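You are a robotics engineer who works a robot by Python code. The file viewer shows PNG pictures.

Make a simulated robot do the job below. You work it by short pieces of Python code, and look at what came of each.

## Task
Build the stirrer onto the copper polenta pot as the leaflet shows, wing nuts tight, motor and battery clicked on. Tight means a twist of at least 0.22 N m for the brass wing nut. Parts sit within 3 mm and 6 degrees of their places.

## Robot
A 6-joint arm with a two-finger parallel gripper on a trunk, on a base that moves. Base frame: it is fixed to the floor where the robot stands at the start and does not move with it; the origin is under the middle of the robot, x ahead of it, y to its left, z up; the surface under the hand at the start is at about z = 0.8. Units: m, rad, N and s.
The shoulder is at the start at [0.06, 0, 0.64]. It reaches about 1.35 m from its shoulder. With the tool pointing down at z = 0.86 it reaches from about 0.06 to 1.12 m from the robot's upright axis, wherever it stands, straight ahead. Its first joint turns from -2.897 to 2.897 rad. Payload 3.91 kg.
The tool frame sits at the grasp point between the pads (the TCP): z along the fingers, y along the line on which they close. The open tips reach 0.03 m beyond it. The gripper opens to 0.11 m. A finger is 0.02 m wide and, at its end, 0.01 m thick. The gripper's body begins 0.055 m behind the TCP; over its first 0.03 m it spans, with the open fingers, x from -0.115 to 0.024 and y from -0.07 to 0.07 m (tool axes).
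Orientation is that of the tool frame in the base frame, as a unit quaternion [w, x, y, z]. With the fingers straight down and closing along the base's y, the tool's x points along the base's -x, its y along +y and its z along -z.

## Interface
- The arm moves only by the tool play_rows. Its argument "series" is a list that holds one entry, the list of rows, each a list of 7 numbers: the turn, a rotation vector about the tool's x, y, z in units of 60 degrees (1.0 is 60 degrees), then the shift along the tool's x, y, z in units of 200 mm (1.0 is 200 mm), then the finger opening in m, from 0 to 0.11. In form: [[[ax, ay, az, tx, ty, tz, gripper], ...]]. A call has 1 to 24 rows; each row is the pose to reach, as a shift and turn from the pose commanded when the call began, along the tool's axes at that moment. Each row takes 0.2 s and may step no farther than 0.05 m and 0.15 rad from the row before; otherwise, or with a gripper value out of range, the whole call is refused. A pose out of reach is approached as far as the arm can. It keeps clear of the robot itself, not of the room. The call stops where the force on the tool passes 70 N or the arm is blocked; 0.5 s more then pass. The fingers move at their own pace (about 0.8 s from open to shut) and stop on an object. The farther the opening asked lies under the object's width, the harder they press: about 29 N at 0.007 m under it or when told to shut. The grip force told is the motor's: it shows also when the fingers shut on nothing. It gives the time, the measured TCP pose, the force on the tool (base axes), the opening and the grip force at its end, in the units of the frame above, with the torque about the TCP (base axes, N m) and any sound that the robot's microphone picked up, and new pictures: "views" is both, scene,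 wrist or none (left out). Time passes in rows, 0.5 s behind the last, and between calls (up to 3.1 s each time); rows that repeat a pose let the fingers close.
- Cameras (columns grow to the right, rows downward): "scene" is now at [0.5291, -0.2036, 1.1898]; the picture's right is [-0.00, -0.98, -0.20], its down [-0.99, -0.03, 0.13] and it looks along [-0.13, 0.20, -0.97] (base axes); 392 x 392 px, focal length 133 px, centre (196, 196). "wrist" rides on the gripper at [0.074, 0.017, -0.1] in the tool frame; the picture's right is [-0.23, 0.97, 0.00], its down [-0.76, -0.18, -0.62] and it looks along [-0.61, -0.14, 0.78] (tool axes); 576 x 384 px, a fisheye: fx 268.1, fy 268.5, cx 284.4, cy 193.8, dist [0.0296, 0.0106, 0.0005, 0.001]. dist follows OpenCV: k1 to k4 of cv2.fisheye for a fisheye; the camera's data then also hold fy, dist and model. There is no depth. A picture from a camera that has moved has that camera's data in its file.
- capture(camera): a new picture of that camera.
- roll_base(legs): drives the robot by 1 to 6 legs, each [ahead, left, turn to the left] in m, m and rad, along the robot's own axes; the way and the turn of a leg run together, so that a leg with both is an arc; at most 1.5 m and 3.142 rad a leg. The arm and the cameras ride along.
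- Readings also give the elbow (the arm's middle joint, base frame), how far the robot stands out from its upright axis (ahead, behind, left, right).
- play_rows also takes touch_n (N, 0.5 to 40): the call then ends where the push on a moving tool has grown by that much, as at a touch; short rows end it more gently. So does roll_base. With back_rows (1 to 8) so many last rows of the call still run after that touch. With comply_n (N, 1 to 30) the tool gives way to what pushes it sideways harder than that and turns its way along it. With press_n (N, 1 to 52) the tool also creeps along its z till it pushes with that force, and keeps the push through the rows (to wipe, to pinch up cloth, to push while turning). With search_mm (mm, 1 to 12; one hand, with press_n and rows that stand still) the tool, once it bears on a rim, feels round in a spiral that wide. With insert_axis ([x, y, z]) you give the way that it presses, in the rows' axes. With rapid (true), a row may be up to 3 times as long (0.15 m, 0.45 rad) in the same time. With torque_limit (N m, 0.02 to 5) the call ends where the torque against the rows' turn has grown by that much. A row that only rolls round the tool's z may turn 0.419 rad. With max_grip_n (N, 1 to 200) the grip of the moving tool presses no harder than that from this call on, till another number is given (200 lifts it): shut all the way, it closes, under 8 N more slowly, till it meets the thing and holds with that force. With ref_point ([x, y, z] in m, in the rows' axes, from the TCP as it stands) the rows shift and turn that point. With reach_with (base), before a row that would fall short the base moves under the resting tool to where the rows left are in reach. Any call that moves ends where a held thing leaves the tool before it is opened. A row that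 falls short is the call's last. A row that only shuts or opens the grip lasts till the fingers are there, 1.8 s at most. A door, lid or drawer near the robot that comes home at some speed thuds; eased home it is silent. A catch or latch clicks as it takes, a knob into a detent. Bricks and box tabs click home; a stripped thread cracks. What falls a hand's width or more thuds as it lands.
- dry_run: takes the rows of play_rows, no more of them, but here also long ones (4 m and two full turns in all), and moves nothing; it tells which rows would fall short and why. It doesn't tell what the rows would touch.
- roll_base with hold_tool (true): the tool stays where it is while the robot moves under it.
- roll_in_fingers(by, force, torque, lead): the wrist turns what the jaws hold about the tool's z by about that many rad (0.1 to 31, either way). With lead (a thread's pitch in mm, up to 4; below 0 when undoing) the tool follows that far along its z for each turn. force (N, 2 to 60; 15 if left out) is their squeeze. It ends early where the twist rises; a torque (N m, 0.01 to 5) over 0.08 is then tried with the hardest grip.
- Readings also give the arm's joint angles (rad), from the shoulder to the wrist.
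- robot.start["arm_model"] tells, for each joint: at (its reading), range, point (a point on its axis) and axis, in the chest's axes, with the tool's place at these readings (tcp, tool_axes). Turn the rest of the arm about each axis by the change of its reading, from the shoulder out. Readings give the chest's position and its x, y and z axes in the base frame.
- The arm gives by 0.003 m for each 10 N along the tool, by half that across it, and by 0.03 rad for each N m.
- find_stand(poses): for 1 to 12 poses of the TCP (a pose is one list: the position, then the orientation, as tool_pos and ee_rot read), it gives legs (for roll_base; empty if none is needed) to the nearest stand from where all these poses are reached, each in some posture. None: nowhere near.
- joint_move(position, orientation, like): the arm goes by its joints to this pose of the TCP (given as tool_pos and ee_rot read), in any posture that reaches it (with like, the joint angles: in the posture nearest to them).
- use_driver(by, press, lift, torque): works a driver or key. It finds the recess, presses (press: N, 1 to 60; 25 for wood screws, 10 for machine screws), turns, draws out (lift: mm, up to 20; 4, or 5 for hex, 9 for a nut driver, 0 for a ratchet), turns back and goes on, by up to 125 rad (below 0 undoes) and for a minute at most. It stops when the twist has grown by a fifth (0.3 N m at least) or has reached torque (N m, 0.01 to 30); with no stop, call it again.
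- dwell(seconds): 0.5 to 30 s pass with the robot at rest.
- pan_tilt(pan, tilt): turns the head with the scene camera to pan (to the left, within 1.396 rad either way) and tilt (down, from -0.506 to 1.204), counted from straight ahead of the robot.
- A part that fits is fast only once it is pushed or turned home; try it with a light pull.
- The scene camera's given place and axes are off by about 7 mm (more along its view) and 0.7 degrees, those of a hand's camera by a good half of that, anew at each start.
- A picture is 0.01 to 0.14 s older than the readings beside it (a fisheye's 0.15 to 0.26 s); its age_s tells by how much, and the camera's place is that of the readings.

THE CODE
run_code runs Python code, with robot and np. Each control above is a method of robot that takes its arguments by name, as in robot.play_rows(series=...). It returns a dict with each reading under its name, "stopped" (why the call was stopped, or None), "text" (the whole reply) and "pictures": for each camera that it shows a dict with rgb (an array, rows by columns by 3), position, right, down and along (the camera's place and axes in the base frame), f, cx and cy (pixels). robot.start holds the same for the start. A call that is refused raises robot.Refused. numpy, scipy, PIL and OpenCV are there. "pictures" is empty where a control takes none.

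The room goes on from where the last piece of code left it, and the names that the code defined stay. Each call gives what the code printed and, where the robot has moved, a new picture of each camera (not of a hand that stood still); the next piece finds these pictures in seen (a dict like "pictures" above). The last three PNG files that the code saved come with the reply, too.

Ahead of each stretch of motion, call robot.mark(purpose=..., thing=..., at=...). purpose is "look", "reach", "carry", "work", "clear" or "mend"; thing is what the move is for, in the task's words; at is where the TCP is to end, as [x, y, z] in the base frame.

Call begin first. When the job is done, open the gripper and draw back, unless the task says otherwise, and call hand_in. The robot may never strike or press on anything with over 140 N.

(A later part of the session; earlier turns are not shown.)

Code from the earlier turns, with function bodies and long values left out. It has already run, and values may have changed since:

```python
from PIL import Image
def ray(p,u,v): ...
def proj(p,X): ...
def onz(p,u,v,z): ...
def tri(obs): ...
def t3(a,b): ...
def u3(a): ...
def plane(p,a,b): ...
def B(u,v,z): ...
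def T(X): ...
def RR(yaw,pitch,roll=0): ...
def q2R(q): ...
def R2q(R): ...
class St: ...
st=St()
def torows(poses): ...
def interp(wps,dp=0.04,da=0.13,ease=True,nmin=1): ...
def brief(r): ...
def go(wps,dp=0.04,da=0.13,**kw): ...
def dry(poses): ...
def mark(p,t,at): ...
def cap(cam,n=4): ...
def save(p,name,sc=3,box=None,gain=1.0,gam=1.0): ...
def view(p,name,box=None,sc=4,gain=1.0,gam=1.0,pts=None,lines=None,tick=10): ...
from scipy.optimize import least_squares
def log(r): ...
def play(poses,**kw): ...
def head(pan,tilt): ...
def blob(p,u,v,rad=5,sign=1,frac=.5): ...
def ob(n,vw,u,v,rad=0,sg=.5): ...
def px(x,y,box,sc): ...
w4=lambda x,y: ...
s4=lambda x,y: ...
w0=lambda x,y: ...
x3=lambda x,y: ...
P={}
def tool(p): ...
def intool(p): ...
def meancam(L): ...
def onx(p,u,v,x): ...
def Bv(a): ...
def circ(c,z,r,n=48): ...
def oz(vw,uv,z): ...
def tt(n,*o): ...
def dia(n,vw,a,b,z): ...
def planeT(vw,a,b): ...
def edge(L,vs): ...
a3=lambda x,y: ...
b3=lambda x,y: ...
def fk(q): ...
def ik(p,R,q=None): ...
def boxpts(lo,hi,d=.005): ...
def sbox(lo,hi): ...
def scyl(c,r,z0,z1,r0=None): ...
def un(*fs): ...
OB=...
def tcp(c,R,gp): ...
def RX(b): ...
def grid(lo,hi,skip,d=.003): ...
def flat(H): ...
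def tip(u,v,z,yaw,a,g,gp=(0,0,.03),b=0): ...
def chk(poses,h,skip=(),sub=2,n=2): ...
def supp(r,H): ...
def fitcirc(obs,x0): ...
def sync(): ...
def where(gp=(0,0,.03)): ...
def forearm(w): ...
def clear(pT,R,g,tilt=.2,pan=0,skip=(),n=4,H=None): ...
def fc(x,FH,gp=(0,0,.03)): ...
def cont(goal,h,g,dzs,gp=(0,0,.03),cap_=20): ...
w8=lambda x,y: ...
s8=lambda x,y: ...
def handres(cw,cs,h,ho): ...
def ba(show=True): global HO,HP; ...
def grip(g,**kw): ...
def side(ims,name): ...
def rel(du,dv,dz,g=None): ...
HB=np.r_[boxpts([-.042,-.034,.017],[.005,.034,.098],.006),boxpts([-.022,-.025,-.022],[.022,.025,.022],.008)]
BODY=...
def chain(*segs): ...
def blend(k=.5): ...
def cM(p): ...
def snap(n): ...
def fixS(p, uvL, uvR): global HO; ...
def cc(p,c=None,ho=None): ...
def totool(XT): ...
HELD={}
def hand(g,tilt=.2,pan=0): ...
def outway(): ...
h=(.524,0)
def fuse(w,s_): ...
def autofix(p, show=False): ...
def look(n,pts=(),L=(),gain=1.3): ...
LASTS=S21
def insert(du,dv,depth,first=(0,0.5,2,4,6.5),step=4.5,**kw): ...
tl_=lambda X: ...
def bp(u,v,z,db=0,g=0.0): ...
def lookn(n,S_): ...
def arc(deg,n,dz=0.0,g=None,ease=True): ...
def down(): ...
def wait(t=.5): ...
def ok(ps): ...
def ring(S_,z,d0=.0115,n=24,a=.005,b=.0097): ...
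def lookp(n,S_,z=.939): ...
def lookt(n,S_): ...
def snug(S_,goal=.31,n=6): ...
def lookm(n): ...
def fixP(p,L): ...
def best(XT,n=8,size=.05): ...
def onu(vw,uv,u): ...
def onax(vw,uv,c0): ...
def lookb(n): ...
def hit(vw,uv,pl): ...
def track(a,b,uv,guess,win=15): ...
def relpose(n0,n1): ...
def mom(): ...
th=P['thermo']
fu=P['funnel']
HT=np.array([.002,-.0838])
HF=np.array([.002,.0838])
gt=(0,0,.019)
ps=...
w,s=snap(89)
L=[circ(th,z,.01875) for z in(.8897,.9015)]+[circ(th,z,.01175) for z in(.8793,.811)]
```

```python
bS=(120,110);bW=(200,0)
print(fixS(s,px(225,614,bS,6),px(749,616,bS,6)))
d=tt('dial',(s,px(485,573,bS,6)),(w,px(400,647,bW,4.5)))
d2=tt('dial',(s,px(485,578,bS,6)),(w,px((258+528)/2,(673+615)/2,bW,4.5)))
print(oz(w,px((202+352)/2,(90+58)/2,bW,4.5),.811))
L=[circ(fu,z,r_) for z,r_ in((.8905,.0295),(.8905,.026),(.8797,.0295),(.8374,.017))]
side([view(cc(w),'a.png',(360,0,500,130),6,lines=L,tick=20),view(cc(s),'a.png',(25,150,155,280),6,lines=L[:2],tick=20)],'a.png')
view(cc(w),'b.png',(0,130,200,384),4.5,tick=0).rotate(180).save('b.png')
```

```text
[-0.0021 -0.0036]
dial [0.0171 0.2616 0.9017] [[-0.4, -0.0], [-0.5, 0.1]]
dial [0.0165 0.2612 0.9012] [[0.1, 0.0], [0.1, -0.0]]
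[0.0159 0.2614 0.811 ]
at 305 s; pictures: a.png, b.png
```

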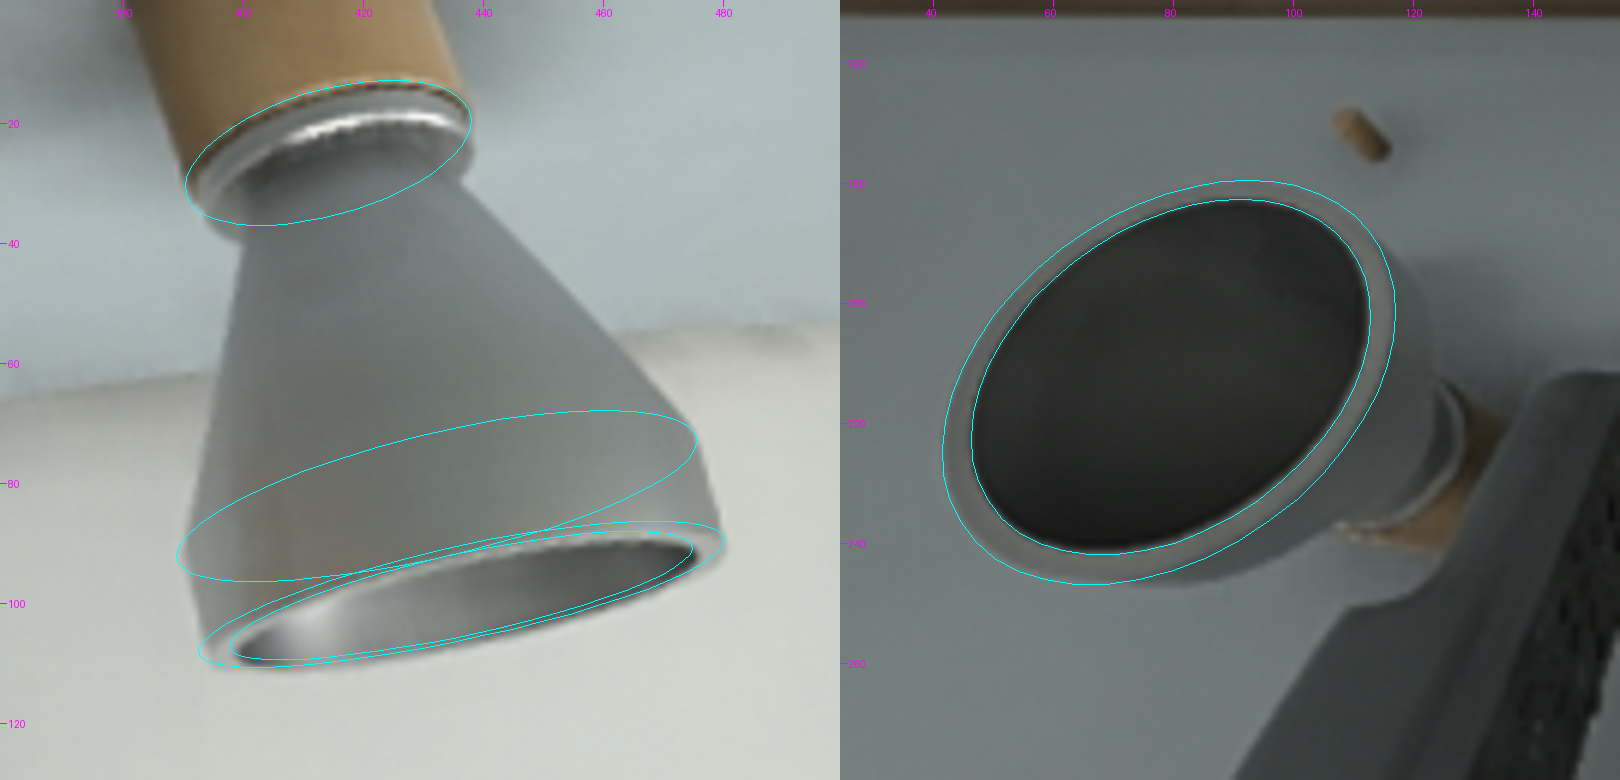

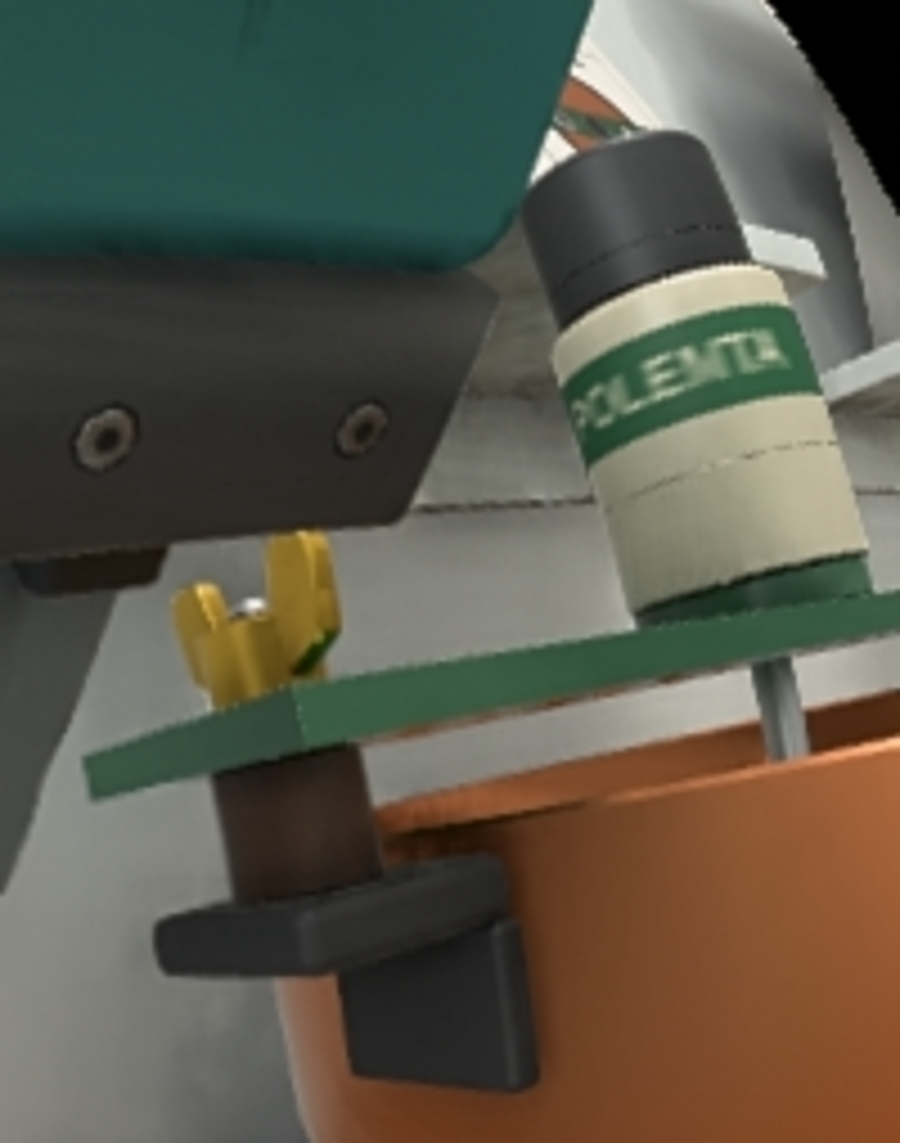

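```python
th=P['thermo']=np.array([.0166,.2613,.9013]);LASTS['ho']=s['ho']
OB['thermo']=un(scyl(th,.019,.889,.902),scyl(th,.012,.811,.889))
ps=interp([tip(th[0]+.0005,th[1],.8985,0,55,.052,gt)],dp=.014);chk(ps,h)
mark('reach','thermometer',ps[-1][0]);r=play(ps)
x=where(gt)
if not r['stopped'] and abs(x[1]-th[1])<.0015:
    r=grip(0,max_grip_n=18);w,s=snap(90);where(gt);s['ho']=LASTS['ho']
    L=[circ(th,z,.01875) for z in(.8897,.9015)]+[circ(th,z,.01175) for z in(.8793,.811)]
    side([view(cc(w),'a.png',(200,10,380,210),4.5,lines=L,tick=20),view(cc(s),'a.png',(130,170,280,320),6,lines=L[:2],tick=20)],'a.png')
```

```text
4 rows; clearance [(6.8, 'fing', 'thermo', 1), (34.5, 'fing', 'funnel', 3)]
t 306.6 T [0.0005 0.2617 0.9123] F(T) [-0.8899 -0.1675 -0.6   ] tq [-0.04, -0.01, -0.02] w 0.0537 gf 0.1 q [-0.243, -0.367, 0.0, 2.354, -1.059, 0.503, 1.335] stopped None
  > joints allow a turn about the tool's z of: [1.571, -4.363]
at [0.0161 0.2617 0.9014] yaw -0.7 pitch 55.2 side 0.5
t 307.6 T [0.0003 0.2615 0.9121] F(T) [-0.1462  0.4782 -0.2   ] tq [0.02, 0.02, -0.04] w 0.0366 gf 17.3 q [-0.243, -0.365, 0.0, 2.354, -1.056, 0.503, 1.332] stopped None
  > mean force: [0.19, 0.15, 0.27]
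  > joints allow a turn about the tool's z of: [1.571, -4.363]
at [0.0158 0.2619 0.9011] yaw -0.4 pitch 55.0 side 0.4
at 308 s; pictures: scene, wrist, a.png
```

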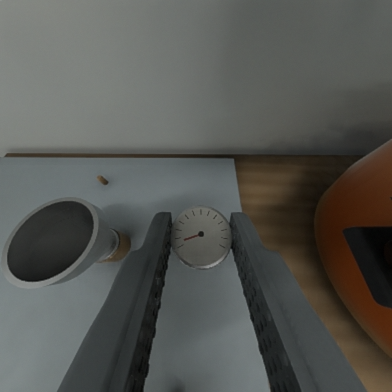

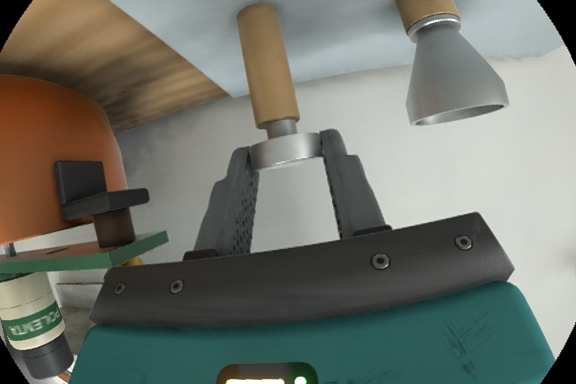

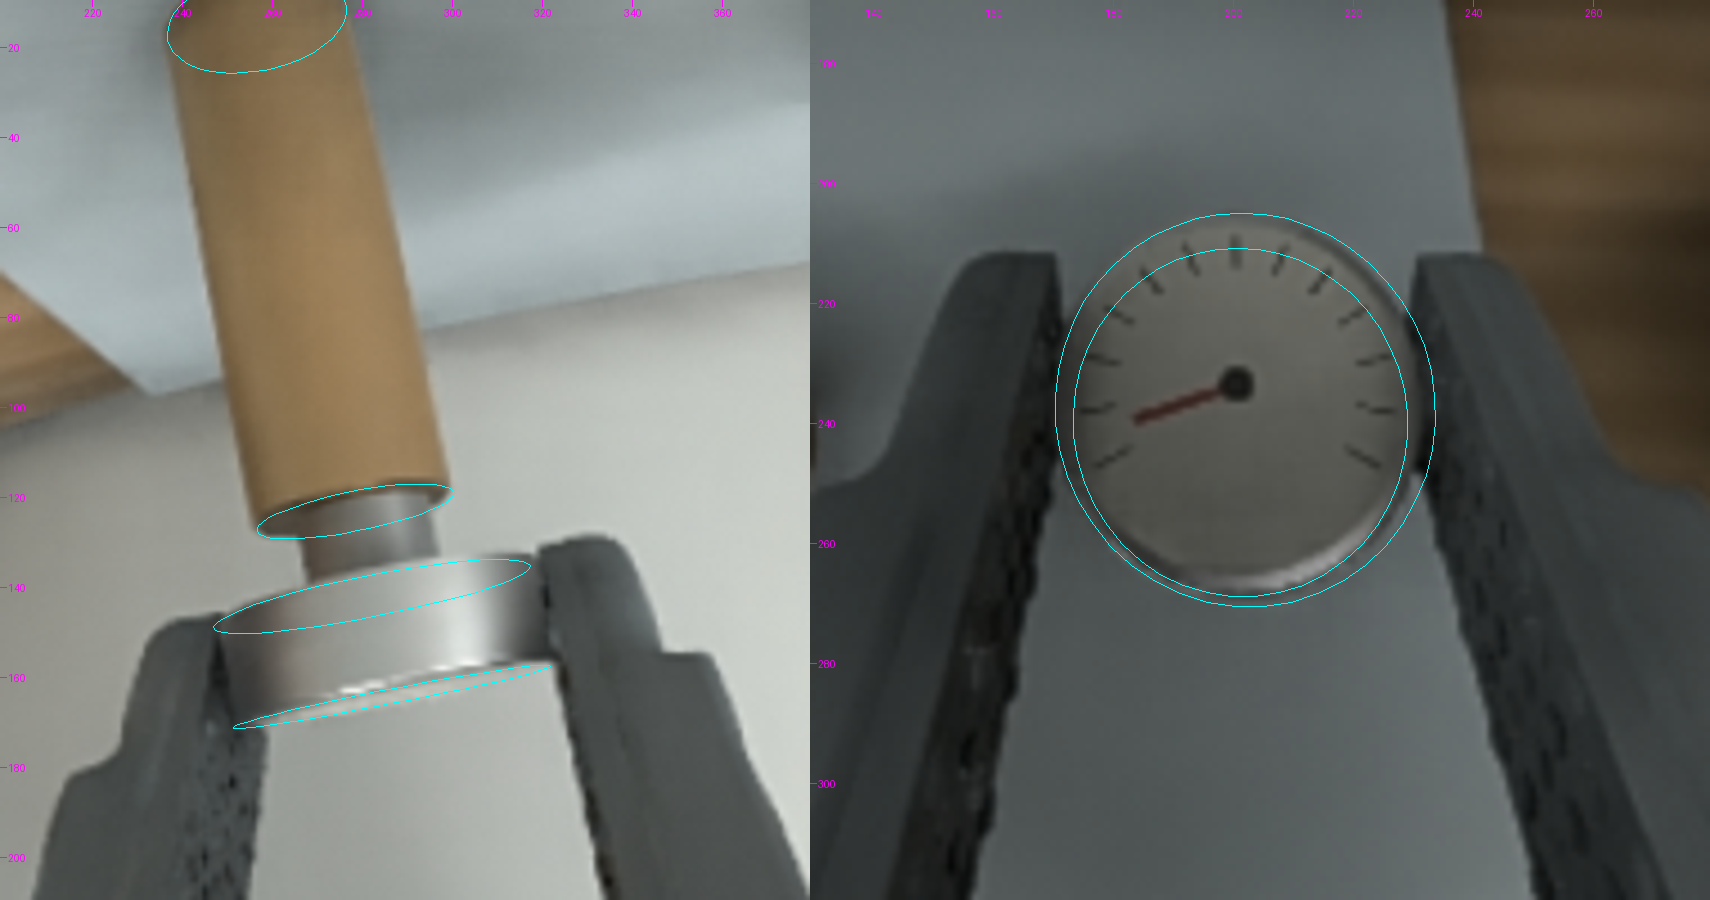

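```python
w,s=snap(91);x=where(gt);print(fixS(s,px(1054-810,255,(130,170),6),px(1417-810,257,(130,170),6)));LASTS['ho']=s['ho']
d=tt('dial',(s,px(1237-810,384,(130,170),6)),(w,px((236+558)/2,(722+661)/2,(200,10),4.5)))
print(T(st.p+st.R@np.array(gt)));blend(.95);print(T(st.p+st.R@np.array(gt)))
dtop=totool(d);hp=totool(np.array([d[0],d[1],.811]));print(dtop,hp)
HELD.clear();HELD['w']=.0366;HELD['pts']=np.vstack([totool(T(X)) for z,r_ in((.9013,.019),(.8897,.019),(.88,.008),(.86,.003),(.84,.003),(.825,.003),(.811,.003)) for X in circ(d,z,r_,12)])
OB['thermo']=scyl(th,.012,.811,.8793)
ps=chain(([rel(0,0,78),tip(-.02,.258,.915,0,55,0,hp),tip(-.07,.20,.94,0,55,0,hp),tip(-.078,.10,.95,0,55,0,hp),tip(-.075,-.04,.95,0,55,0,hp),tip(-.045,-.082,.948,0,55,0,hp),tip(-.008,-.084,.945,0,55,0,hp),tip(HT[0],HT[1],.939,0,55,0,hp)],dict(dp=.03)),)
chk(ps[2:],h,skip=(('held','tray'),('held','table'),('held','thermo')));print(ok(ps));print([T(p+R@hp).round(3).tolist() for p,R,g in ps[:6]])
```

```text
at [0.0157 0.262  0.901 ] yaw -0.4 pitch 55.0 side 0.3
[-0.0015 -0.0025]
dial [0.0174 0.262  0.9009] [[-0.1, -0.0], [-0.1, 0.0]]
[0.0171 0.2613 0.8985]
[0.0158 0.262  0.9009]
[-0.0008  0.      0.0204] [ 0.0728 -0.0002  0.072 ]
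18 rows; clearance [(5.0, 'held', 'bridge', 17), (20.2, 'head', 'shelf', 0), (27.0, 'fing', 'batt', 17), (28.8, 'fing', 'motor', 17), (33.5, 'held', 'batt', 12)]
True
[[0.017, 0.262, 0.827], [0.017, 0.262, 0.855], [0.017, 0.262, 0.884], [-0.002, 0.26, 0.903], [-0.024, 0.253, 0.917], [-0.042, 0.232, 0.926]]
at 308 s; pictures: scene, wrist
```

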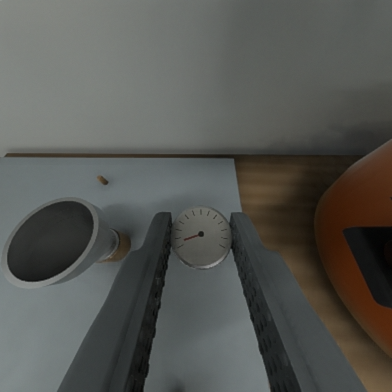

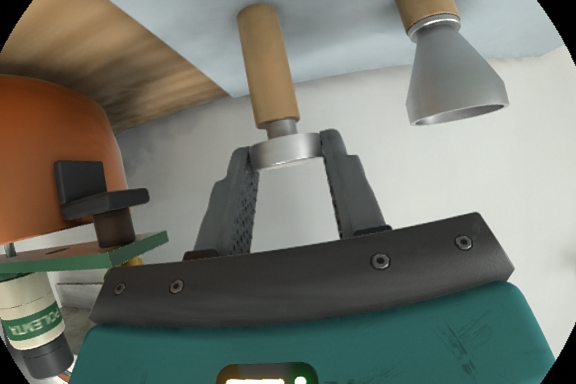

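```python
up=[rel(0,0,z) for z in(6,20,40,62,84)]
p0=(st.p,st.R,st.g);st.p,st.R,st.g=up[-1]
rest=interp([rel(-2,0,16),tip(-.03,.252,.93,0,55,0,hp),tip(-.07,.20,.945,0,55,0,hp),tip(-.078,.10,.95,0,55,0,hp),tip(-.075,-.04,.95,0,55,0,hp),tip(-.045,-.082,.948,0,55,0,hp),tip(-.008,-.084,.945,0,55,0,hp),tip(HT[0],HT[1],.938,0,55,0,hp)],dp=.034)
st.p,st.R,st.g=p0;ps=up+rest
m=chk(ps,h,skip=(('held','tray'),('held','table'),('held','thermo')))
if m>3:
    mark('carry','thermometer',ps[-1][0]);r=play(ps);wait();w,s=snap(92);c=where(hp);s['ho']=LASTS['ho']
    dt=T(np.array(st.r['tool_pos'])+q2R(st.r['ee_rot'])@dtop)
    L=[Bv(np.array([c,dt])),circ(HT,.934,.003),circ(dt,dt[2],.01875)]
    side([view(cc(w),'a.png',(200,0,360,190),5,lines=L,tick=20),view(cc(s),'a.png',(130,170,280,320),6,lines=L[2:],tick=20)],'a.png')
```

```text
20 rows; clearance [(4.0, 'held', 'bridge', 19), (11.6, 'fing', 'thermo', 0), (20.2, 'head', 'shelf', 4), (26.8, 'fing', 'batt', 19), (28.7, 'fing', 'motor', 19)]
t 312.2 T [-0.0145 -0.0856  1.0397] F(T) [ 0.6377 -1.0599 -0.3   ] tq [-0.02, -0.01, 0.0] w 0.0366 gf 16.3 q [0.824, -0.45, 0.0, 2.169, 0.733, 0.667, -0.939] stopped None
  > joints allow a turn about the tool's z of: [3.84, -1.92]
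at [ 0.0028 -0.0856  0.9393] yaw 0.3 pitch 55.1 side -0.2
at 313 s; pictures: scene, wrist, a.png
```

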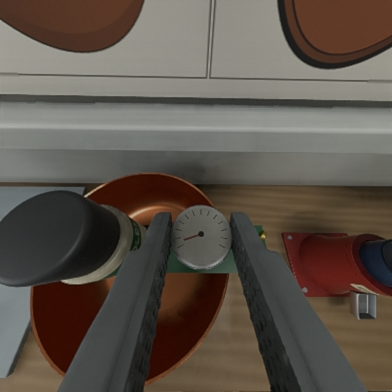

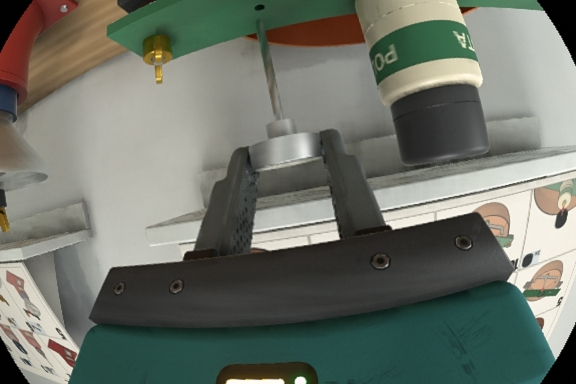

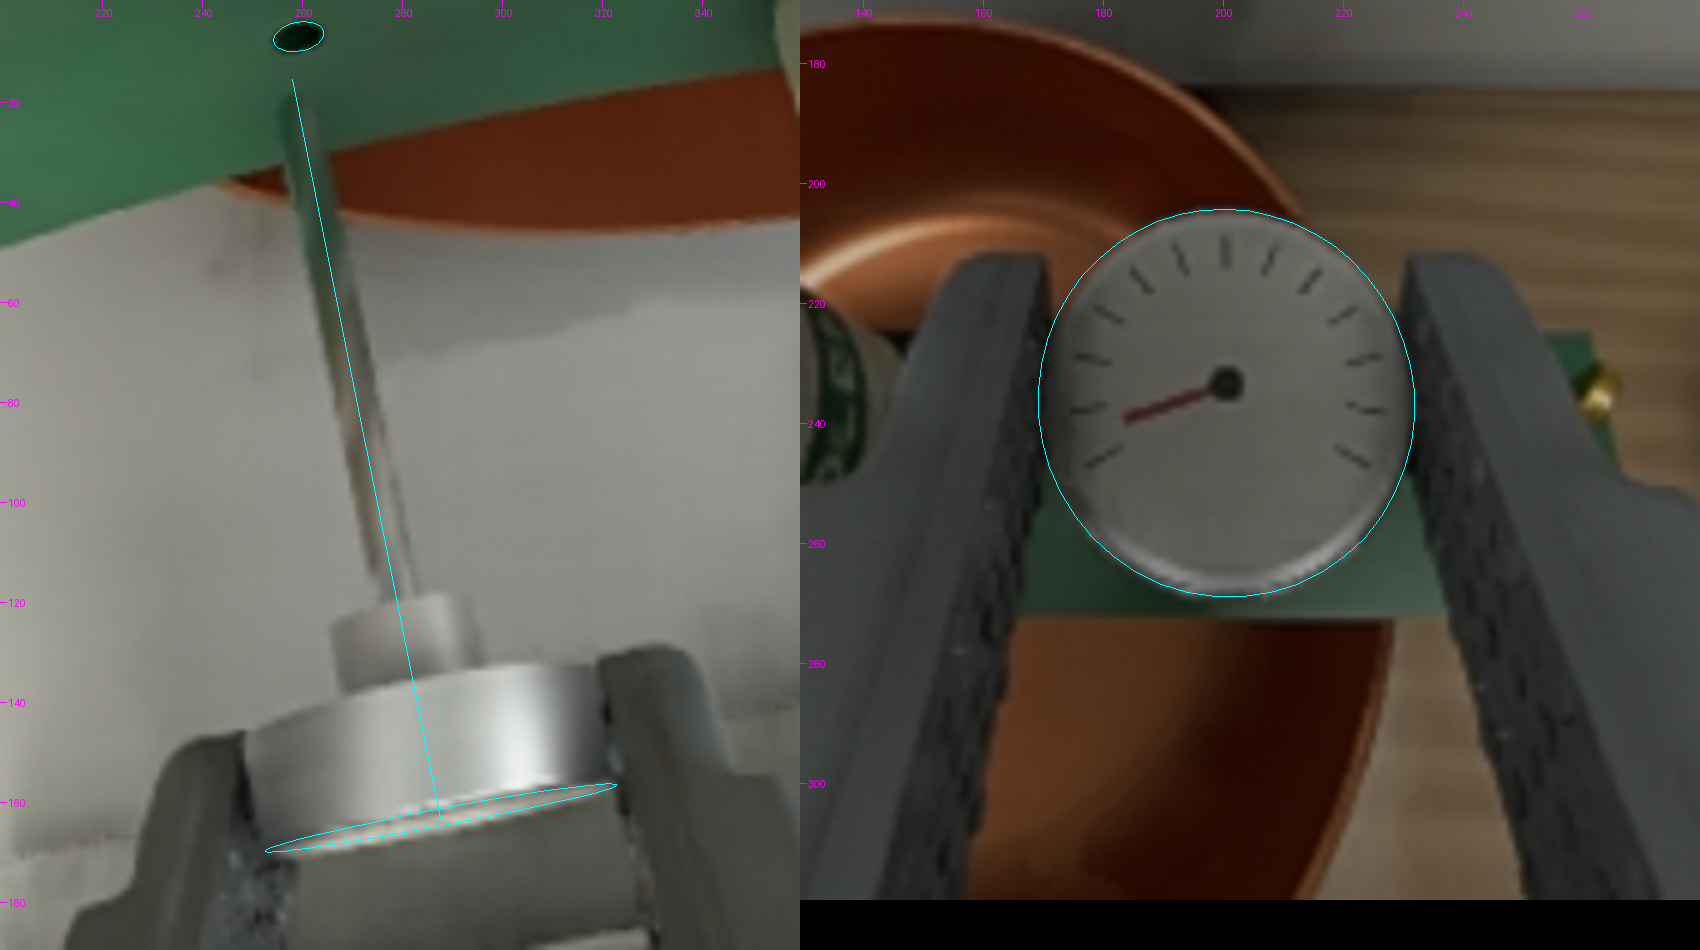

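```python
print(fixS(s,px(1044-800,254,(130,170),6),px(1407-800,256,(130,170),6)))
e1=oz(s,px(1570-800,331,(130,170),6),.934);e2=oz(s,px(1400-800,618,(130,170),6),.934);e3=oz(s,px(1060-800,617.5,(130,170),6),.934);e4=oz(s,px(890-800,329,(130,170),6),.934)
print(e1,e2,e3,e4,(e1[0]+e2[0]+e3[0]+e4[0])/4)
print('dial',dt,oz(s,px(1226-800,384,(130,170),6),dt[2]))
b_=blob(w,259,7,7);print(b_,oz(w,b_[:2],.934))
im=w['rgb'][0:60,235:290].astype(float);im=(im-np.percentile(im,1,axis=(0,1)))*2.2
Image.fromarray(np.clip(im,0,255).astype(np.uint8)).resize((55*16,60*16),Image.BICUBIC).save('a.png')
```

```text
[-0.0021 -0.0025]
[ 0.0302 -0.1665  0.934 ] [-0.0257 -0.1223  0.934 ] [-0.0257 -0.0566  0.934 ] [ 0.03   -0.0147  0.934 ] 0.002198163680312921
dial [ 0.0026 -0.0851  1.0292] [ 0.0025 -0.085   1.0292]
(np.float64(259.1914893617021), np.float64(7.042553191489362), np.float64(7.236157563046397)) [ 0.0021 -0.0839  0.934 ]
at 313 s; pictures: a.png
```

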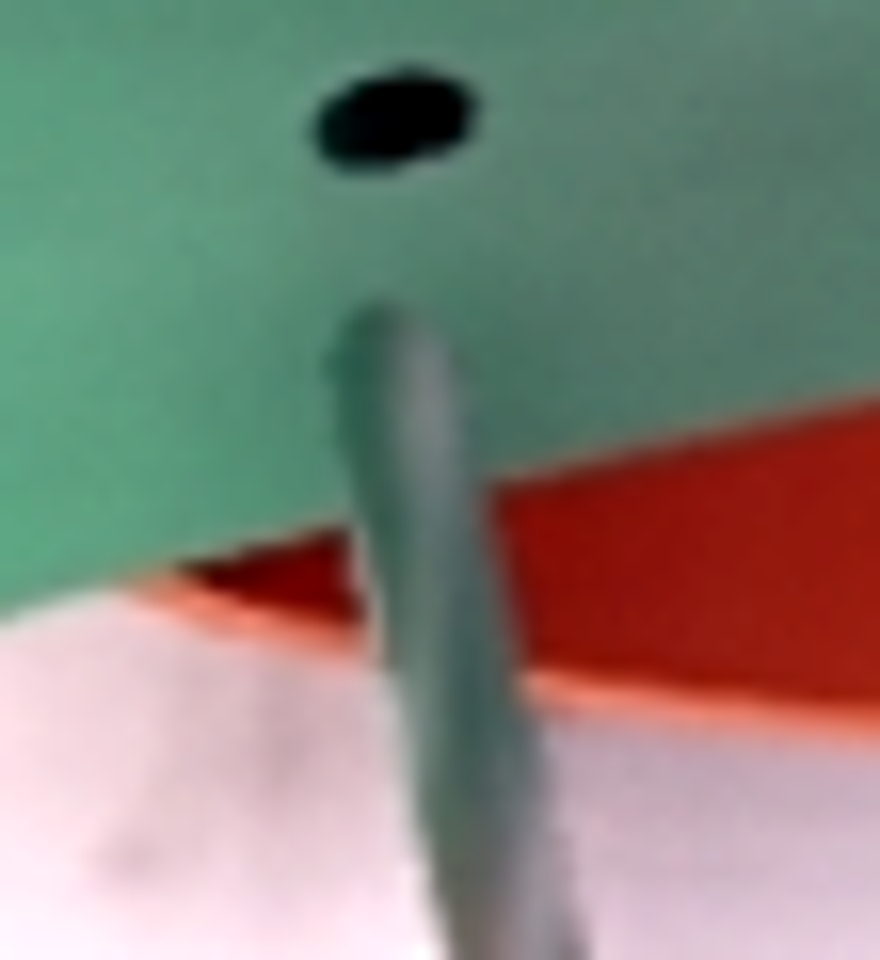

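```python
tp_=onu(w,px(392,350,(235,0),16),.0027);print(tp_,onu(w,px(452,665,(235,0),16),.0027))
du=(.0021-.0027)*1e3;dv=(-.0839-tp_[1])*1e3;dv2=(-.0839-dt[1])*1e3;depth=(dt[2]-.0215-.934)*1e3;print(du,dv,dv2,depth)
zs=[.5,2,4.5,7,9.5,12]+list(np.linspace(12,depth+1.5,14)[1:])
ps=[rel(du,dv+(dv2-dv)*max(z-10,0)/(depth-10),-z) for z in zs]
m=chk(ps,h,skip=(('held','bridge'),('held','paddle')))
if m>2:
    mark('carry','thermometer',ps[-1][0]);r=play(ps,touch_n=3);where(dtop)
```

```text
[ 0.0027 -0.0857  0.9438] [ 0.0027 -0.0858  0.9576]
-0.6000000000000003 1.799449325193922 1.1679458539851502 73.69785798029704
19 rows; clearance [(4.3, 'fing', 'bridge', 18), (20.2, 'fing', 'motor', 12), (23.0, 'fing', 'nutR', 14), (24.4, 'fing', 'batt', 3)]
t 317.4 T [-0.015  -0.0833  0.9667] F(T) [ 0.279  -0.2284  0.8   ] tq [-0.04, 0.03, -0.03] w 0.0366 gf 17.0 q [0.82, -0.435, 0.0, 2.297, 0.873, 0.564, -1.112] stopped stopped in row 19: the force on the tool changed by as much as was asked; the commanded pose now lies on the row's line, as far along as the tool got
  > joints allow a turn about the tool's z of: [4.014, -1.92]
  > stopped in row 19: the force on the tool changed by as much as was asked; the commanded pose now lies on the row's line, as far along as the tool got
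at [ 0.0022 -0.0833  0.9557] yaw 0.4 pitch 55.2 side -0.3
at 317 s; pictures: scene, wrist
```

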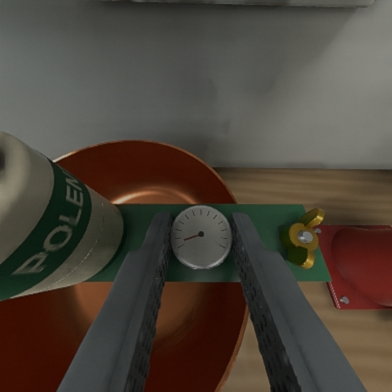

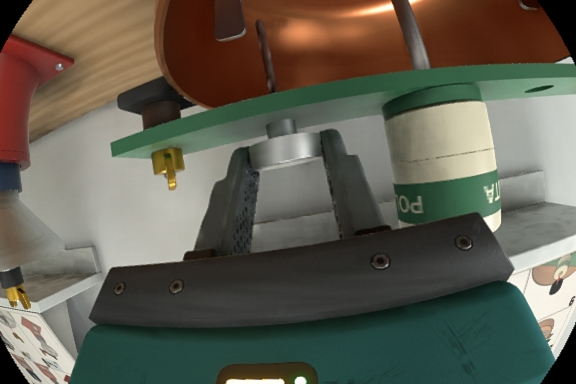

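```python
w,s=snap(93);HELD.clear();OB['thermoB']=un(scyl(HT,.019,.944,.956),scyl(HT,.008,.934,.944))
p0=(st.p,st.R,st.g);st.g=.048
yF,aF=-30,57;dirF=np.array([np.cos(np.radians(yF)),np.sin(np.radians(yF))])
ps=interp([tip(-.045,-.0835,.982,0,55,.048,gt),tip(-.072,-.06,.995,0,55,.05,gt),tip(-.08,.05,1.0,-6,55,.058,gt),tip(-.07,.22,.995,-18,56,.068,gt),tip(-.035,.36,.95,-29,57,.074,gt),tip(*(fu[:2]-.025*dirF),.904,yF,aF,.074,gt)],dp=.036)
m=chk(ps,h);st.p,st.R,st.g=p0;print(ok(ps))
view(cc(w),'a.png',(170,0,530,200),4,tick=0).rotate(180).save('a.png')
```

```text
18 rows; clearance [(4.5, 'fing', 'thermoB', 0), (12.0, 'fing', 'bridge', 0), (12.3, 'fing', 'funnel', 17), (22.2, 'fing', 'motor', 1), (35.2, 'fing', 'batt', 3)]
True
at 317 s; pictures: scene, wrist, a.png
```

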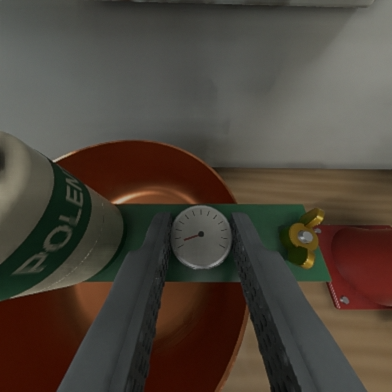

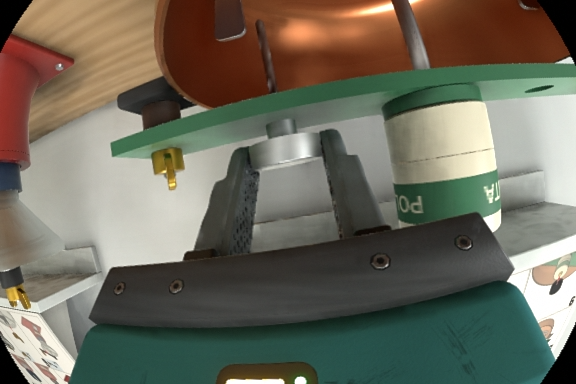

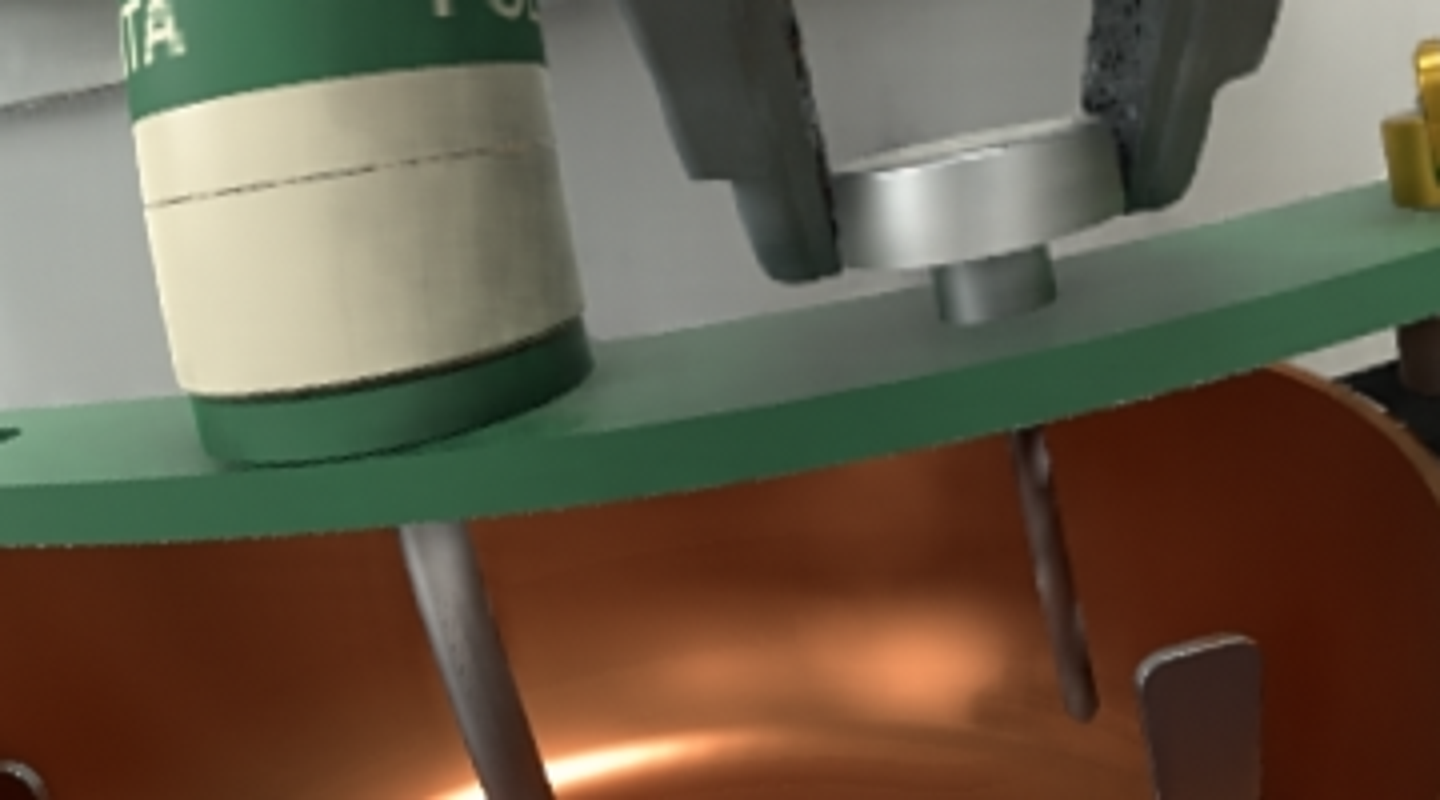

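```python
mark('clear','thermometer',st.p);r=grip(.048)
if r['width']>.045:
    mark('reach','funnel',ps[-1][0]);r=play(ps);print([l for l in wait()['text'].split('\n') if 'heard' in l]);w,s=snap(94);x=where(gt);s['ho']=LASTS['ho'];print(T(st.p+st.R@np.array(gt))-x)
    L=[circ(fu,z,r_) for z,r_ in((.8905,.0295),(.8905,.026),(.8797,.0295),(.8374,.017))]
    side([view(cc(w),'a.png',(190,0,390,200),4.5,lines=L,tick=20),view(cc(s),'a.png',(125,130,275,280),6,lines=L[:2],tick=20)],'a.png')
```

```text
t 317.9 T [-0.015  -0.0828  0.9667] F(T) [0.2656 0.4995 0.1   ] tq [0.01, 0.04, -0.01] w 0.0476 gf 0.1 q [0.819, -0.436, 0.0, 2.297, 0.871, 0.564, -1.108] stopped None
  > mean force: [0.09, -0.13, 0.13]
  > joints allow a turn about the tool's z of: [4.014, -1.92]
t 322.4 T [-0.0185  0.3838  0.9154] F(T) [-0.6907  0.2071 -1.1   ] tq [0.02, -0.03, -0.01] w 0.0747 gf 0.1 q [-0.614, -0.11, 0.0, 2.152, -1.093, 1.218, 1.913] stopped None
  > joints allow a turn about the tool's z of: [1.047, -4.887]
[]
at [-0.0051  0.3755  0.9048] yaw -29.7 pitch 57.1 side -0.4
[ 0.001  -0.0017 -0.0008]
at 323 s; pictures: scene, wrist, a.png
```

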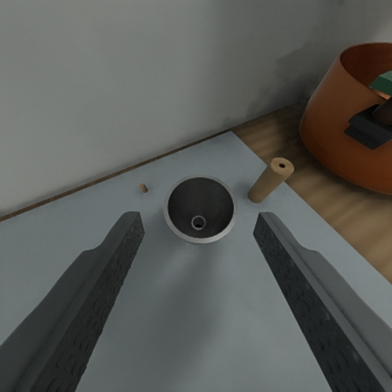

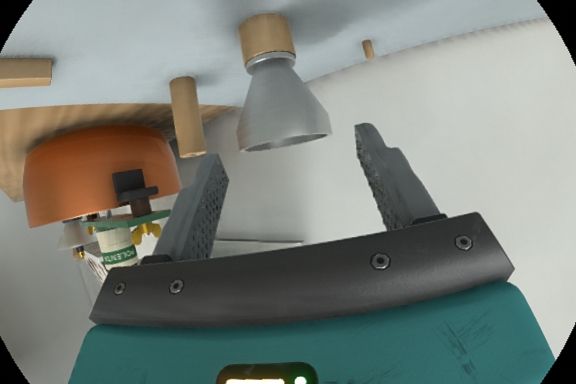

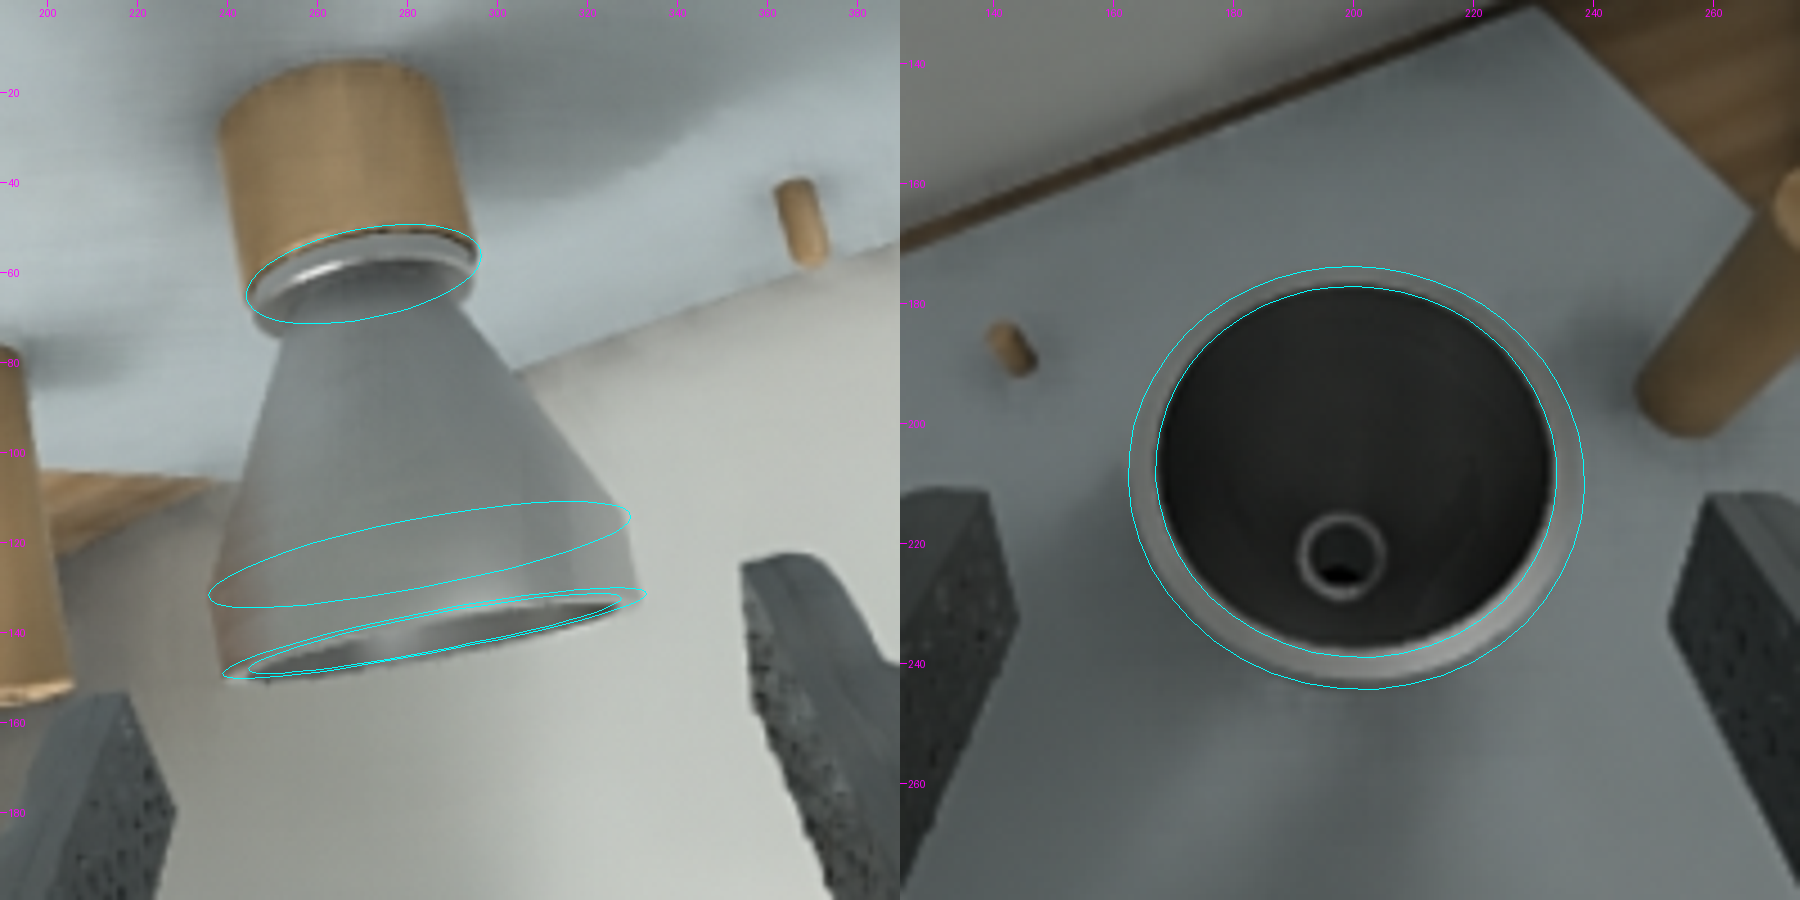

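```python
print(fixS(s,px(989-900,491,(125,130),6),px(1707-900,494,(125,130),6)));LASTS['ho']=s['ho']
E=[px(a-900,b,(125,130),6) for a,b in((1352,287),(1157,465),(1554,468),(1357,649),(1213,340),(1492,336),(1219,598),(1497,596))]
X=np.array([oz(s,q,.891) for q in E]);o=least_squares(lambda c:np.hypot(X[:,0]-c[0],X[:,1]-c[1])-c[2],[.016,.36,.026]);print(o.x,np.abs(o.fun).max())
fu=P['funnel']=np.array([o.x[0],o.x[1],.891]);blend(.8)
ps=interp([tip(*(fu[:2]-.001*dirF),.886,yF,aF,.074,gt)],dp=.014);m=chk(ps,h)
if m>4:
    mark('reach','funnel',ps[-1][0]);r=play(ps);x=where(gt);e=(x[:2]-fu[:2])@np.array([-dirF[1],dirF[0]]);print(e)
    if not r['stopped'] and abs(e)<.0015:
        r=grip(0,max_grip_n=15);w,s=snap(95);where(gt);s['ho']=LASTS['ho']
        L=[circ(fu,z,r_) for z,r_ in((.891,.0293),(.891,.0257),(.8797,.0293),(.8374,.017))]
        side([view(cc(w),'a.png',(190,0,390,200),4.5,lines=L,tick=20),view(cc(s),'a.png',(125,165,275,315),6,lines=L[:2],tick=20)],'a.png')
```

```text
[-0.0035  0.001 ]
[0.0171 0.3608 0.0255] 0.00029754226389886937
4 rows; clearance [(6.9, 'fing', 'funnel', 3), (42.2, 'fing', 'thermo', 3)]
t 324.1 T [0.0011 0.3692 0.8958] F(T) [0.8235 0.0426 0.1   ] tq [0.02, 0.0, 0.01] w 0.0747 gf 0.1 q [-0.562, -0.094, 0.0, 2.171, -1.122, 1.155, 1.932] stopped None
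  > joints allow a turn about the tool's z of: [1.047, -4.887]
at [0.0149 0.3612 0.8855] yaw -30.5 pitch 57.2 side 0.4
-0.0008181336134198431
t 325.3 T [0.0021 0.371  0.8963] F(T) [-0.0585  0.1913  0.3   ] tq [-0.01, -0.02, 0.01] w 0.0572 gf 13.8 q [-0.562, -0.093, 0.0, 2.169, -1.121, 1.157, 1.929] stopped None
  > mean force: [-0.12, -0.05, 0.18]
  > joints allow a turn about the tool's z of: [1.047, -4.887]
at [0.0162 0.3624 0.8863] yaw -30.0 pitch 57.1 side 0.2
at 325 s; pictures: scene, wrist, a.png
```

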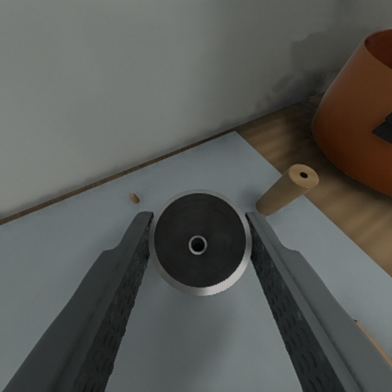

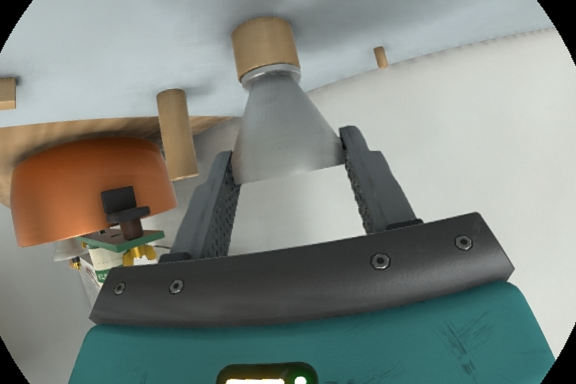

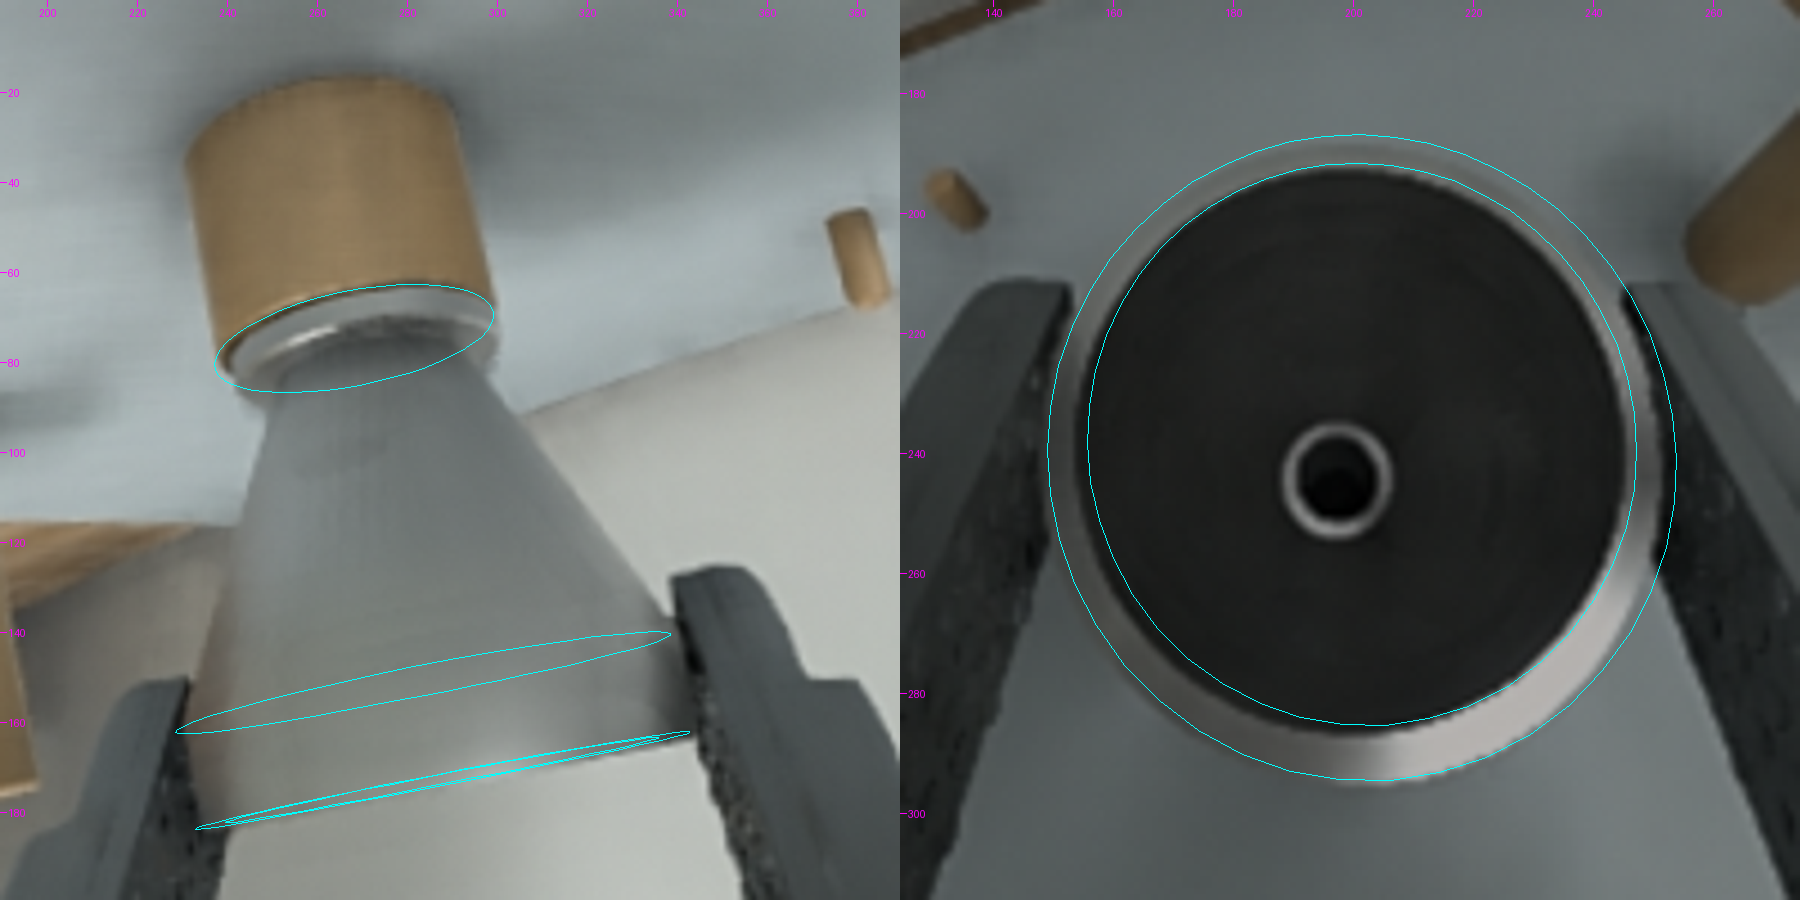

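```python
w,s=snap(96);where(gt);print(fixS(s,px(1072-900,284,(125,165),6),px(1624-900,287,(125,165),6)));LASTS['ho']=s['ho']
E=[px(a-900,b,(125,165),6) for a,b in((1352,168),(1077,440),(1627,445),(1355,733),(1150,250),(1545,250),(1160,650),(1545,655))]
X=np.array([oz(s,q,.8912) for q in E]);o=least_squares(lambda c:np.hypot(X[:,0]-c[0],X[:,1]-c[1])-c[2],[.016,.36,.026]);print(o.x,np.abs(o.fun).max(),oz(s,px(1337-900,479,(125,165),6),.8415))
d=np.array([o.x[0],o.x[1],.8912]);dtop=totool(d);hp=totool(np.array([d[0],d[1],.811]));print(dtop,hp)
HELD.clear();HELD['w']=.0572;HELD['pts']=np.vstack([totool(T(X)) for z,r_ in((.8912,.0295),(.8797,.0295),(.86,.021),(.8374,.017),(.824,.009),(.811,.009)) for X in circ(d,z,r_,16)])
OB['funnel']=scyl(fu,.017,.811,.8374)
up=[rel(0,0,z) for z in(6,20,42)]
p0=(st.p,st.R,st.g);st.p,st.R,st.g=up[-1]
rest=interp([rel(-1,0,22),tip(-.02,.33,.925,yF,aF,0,hp),tip(-.045,.23,.962,yF,aF,0,hp),tip(-.045,.14,.965,yF,aF,0,hp),tip(-.015,.096,.953,yF,aF,0,hp),tip(HF[0],HF[1],.938,yF,aF,0,hp)],dp=.032)
st.p,st.R,st.g=p0;ps=up+rest
m=chk(ps,h,skip=(('held','tray'),('held','table'),('held','funnel')),n=3);print(ok(ps))
```

```text
at [0.0163 0.3621 0.8864] yaw -30.0 pitch 57.1 side 0.1
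[-0.0017  0.0015]
[0.0175 0.3614 0.0257] 0.00023679827433466596 [0.0174 0.3619 0.8415]
[-0.0048  0.      0.0176] [ 0.0625 -0.      0.0612]
16 rows; clearance [(4.0, 'held', 'bridge', 15), (17.1, 'held', 'nutL', 12), (18.8, 'fing', 'motor', 15), (19.8, 'fing', 'batt', 15), (34.5, 'held', 'studL', 13)]
True
at 325 s; pictures: scene, wrist
```

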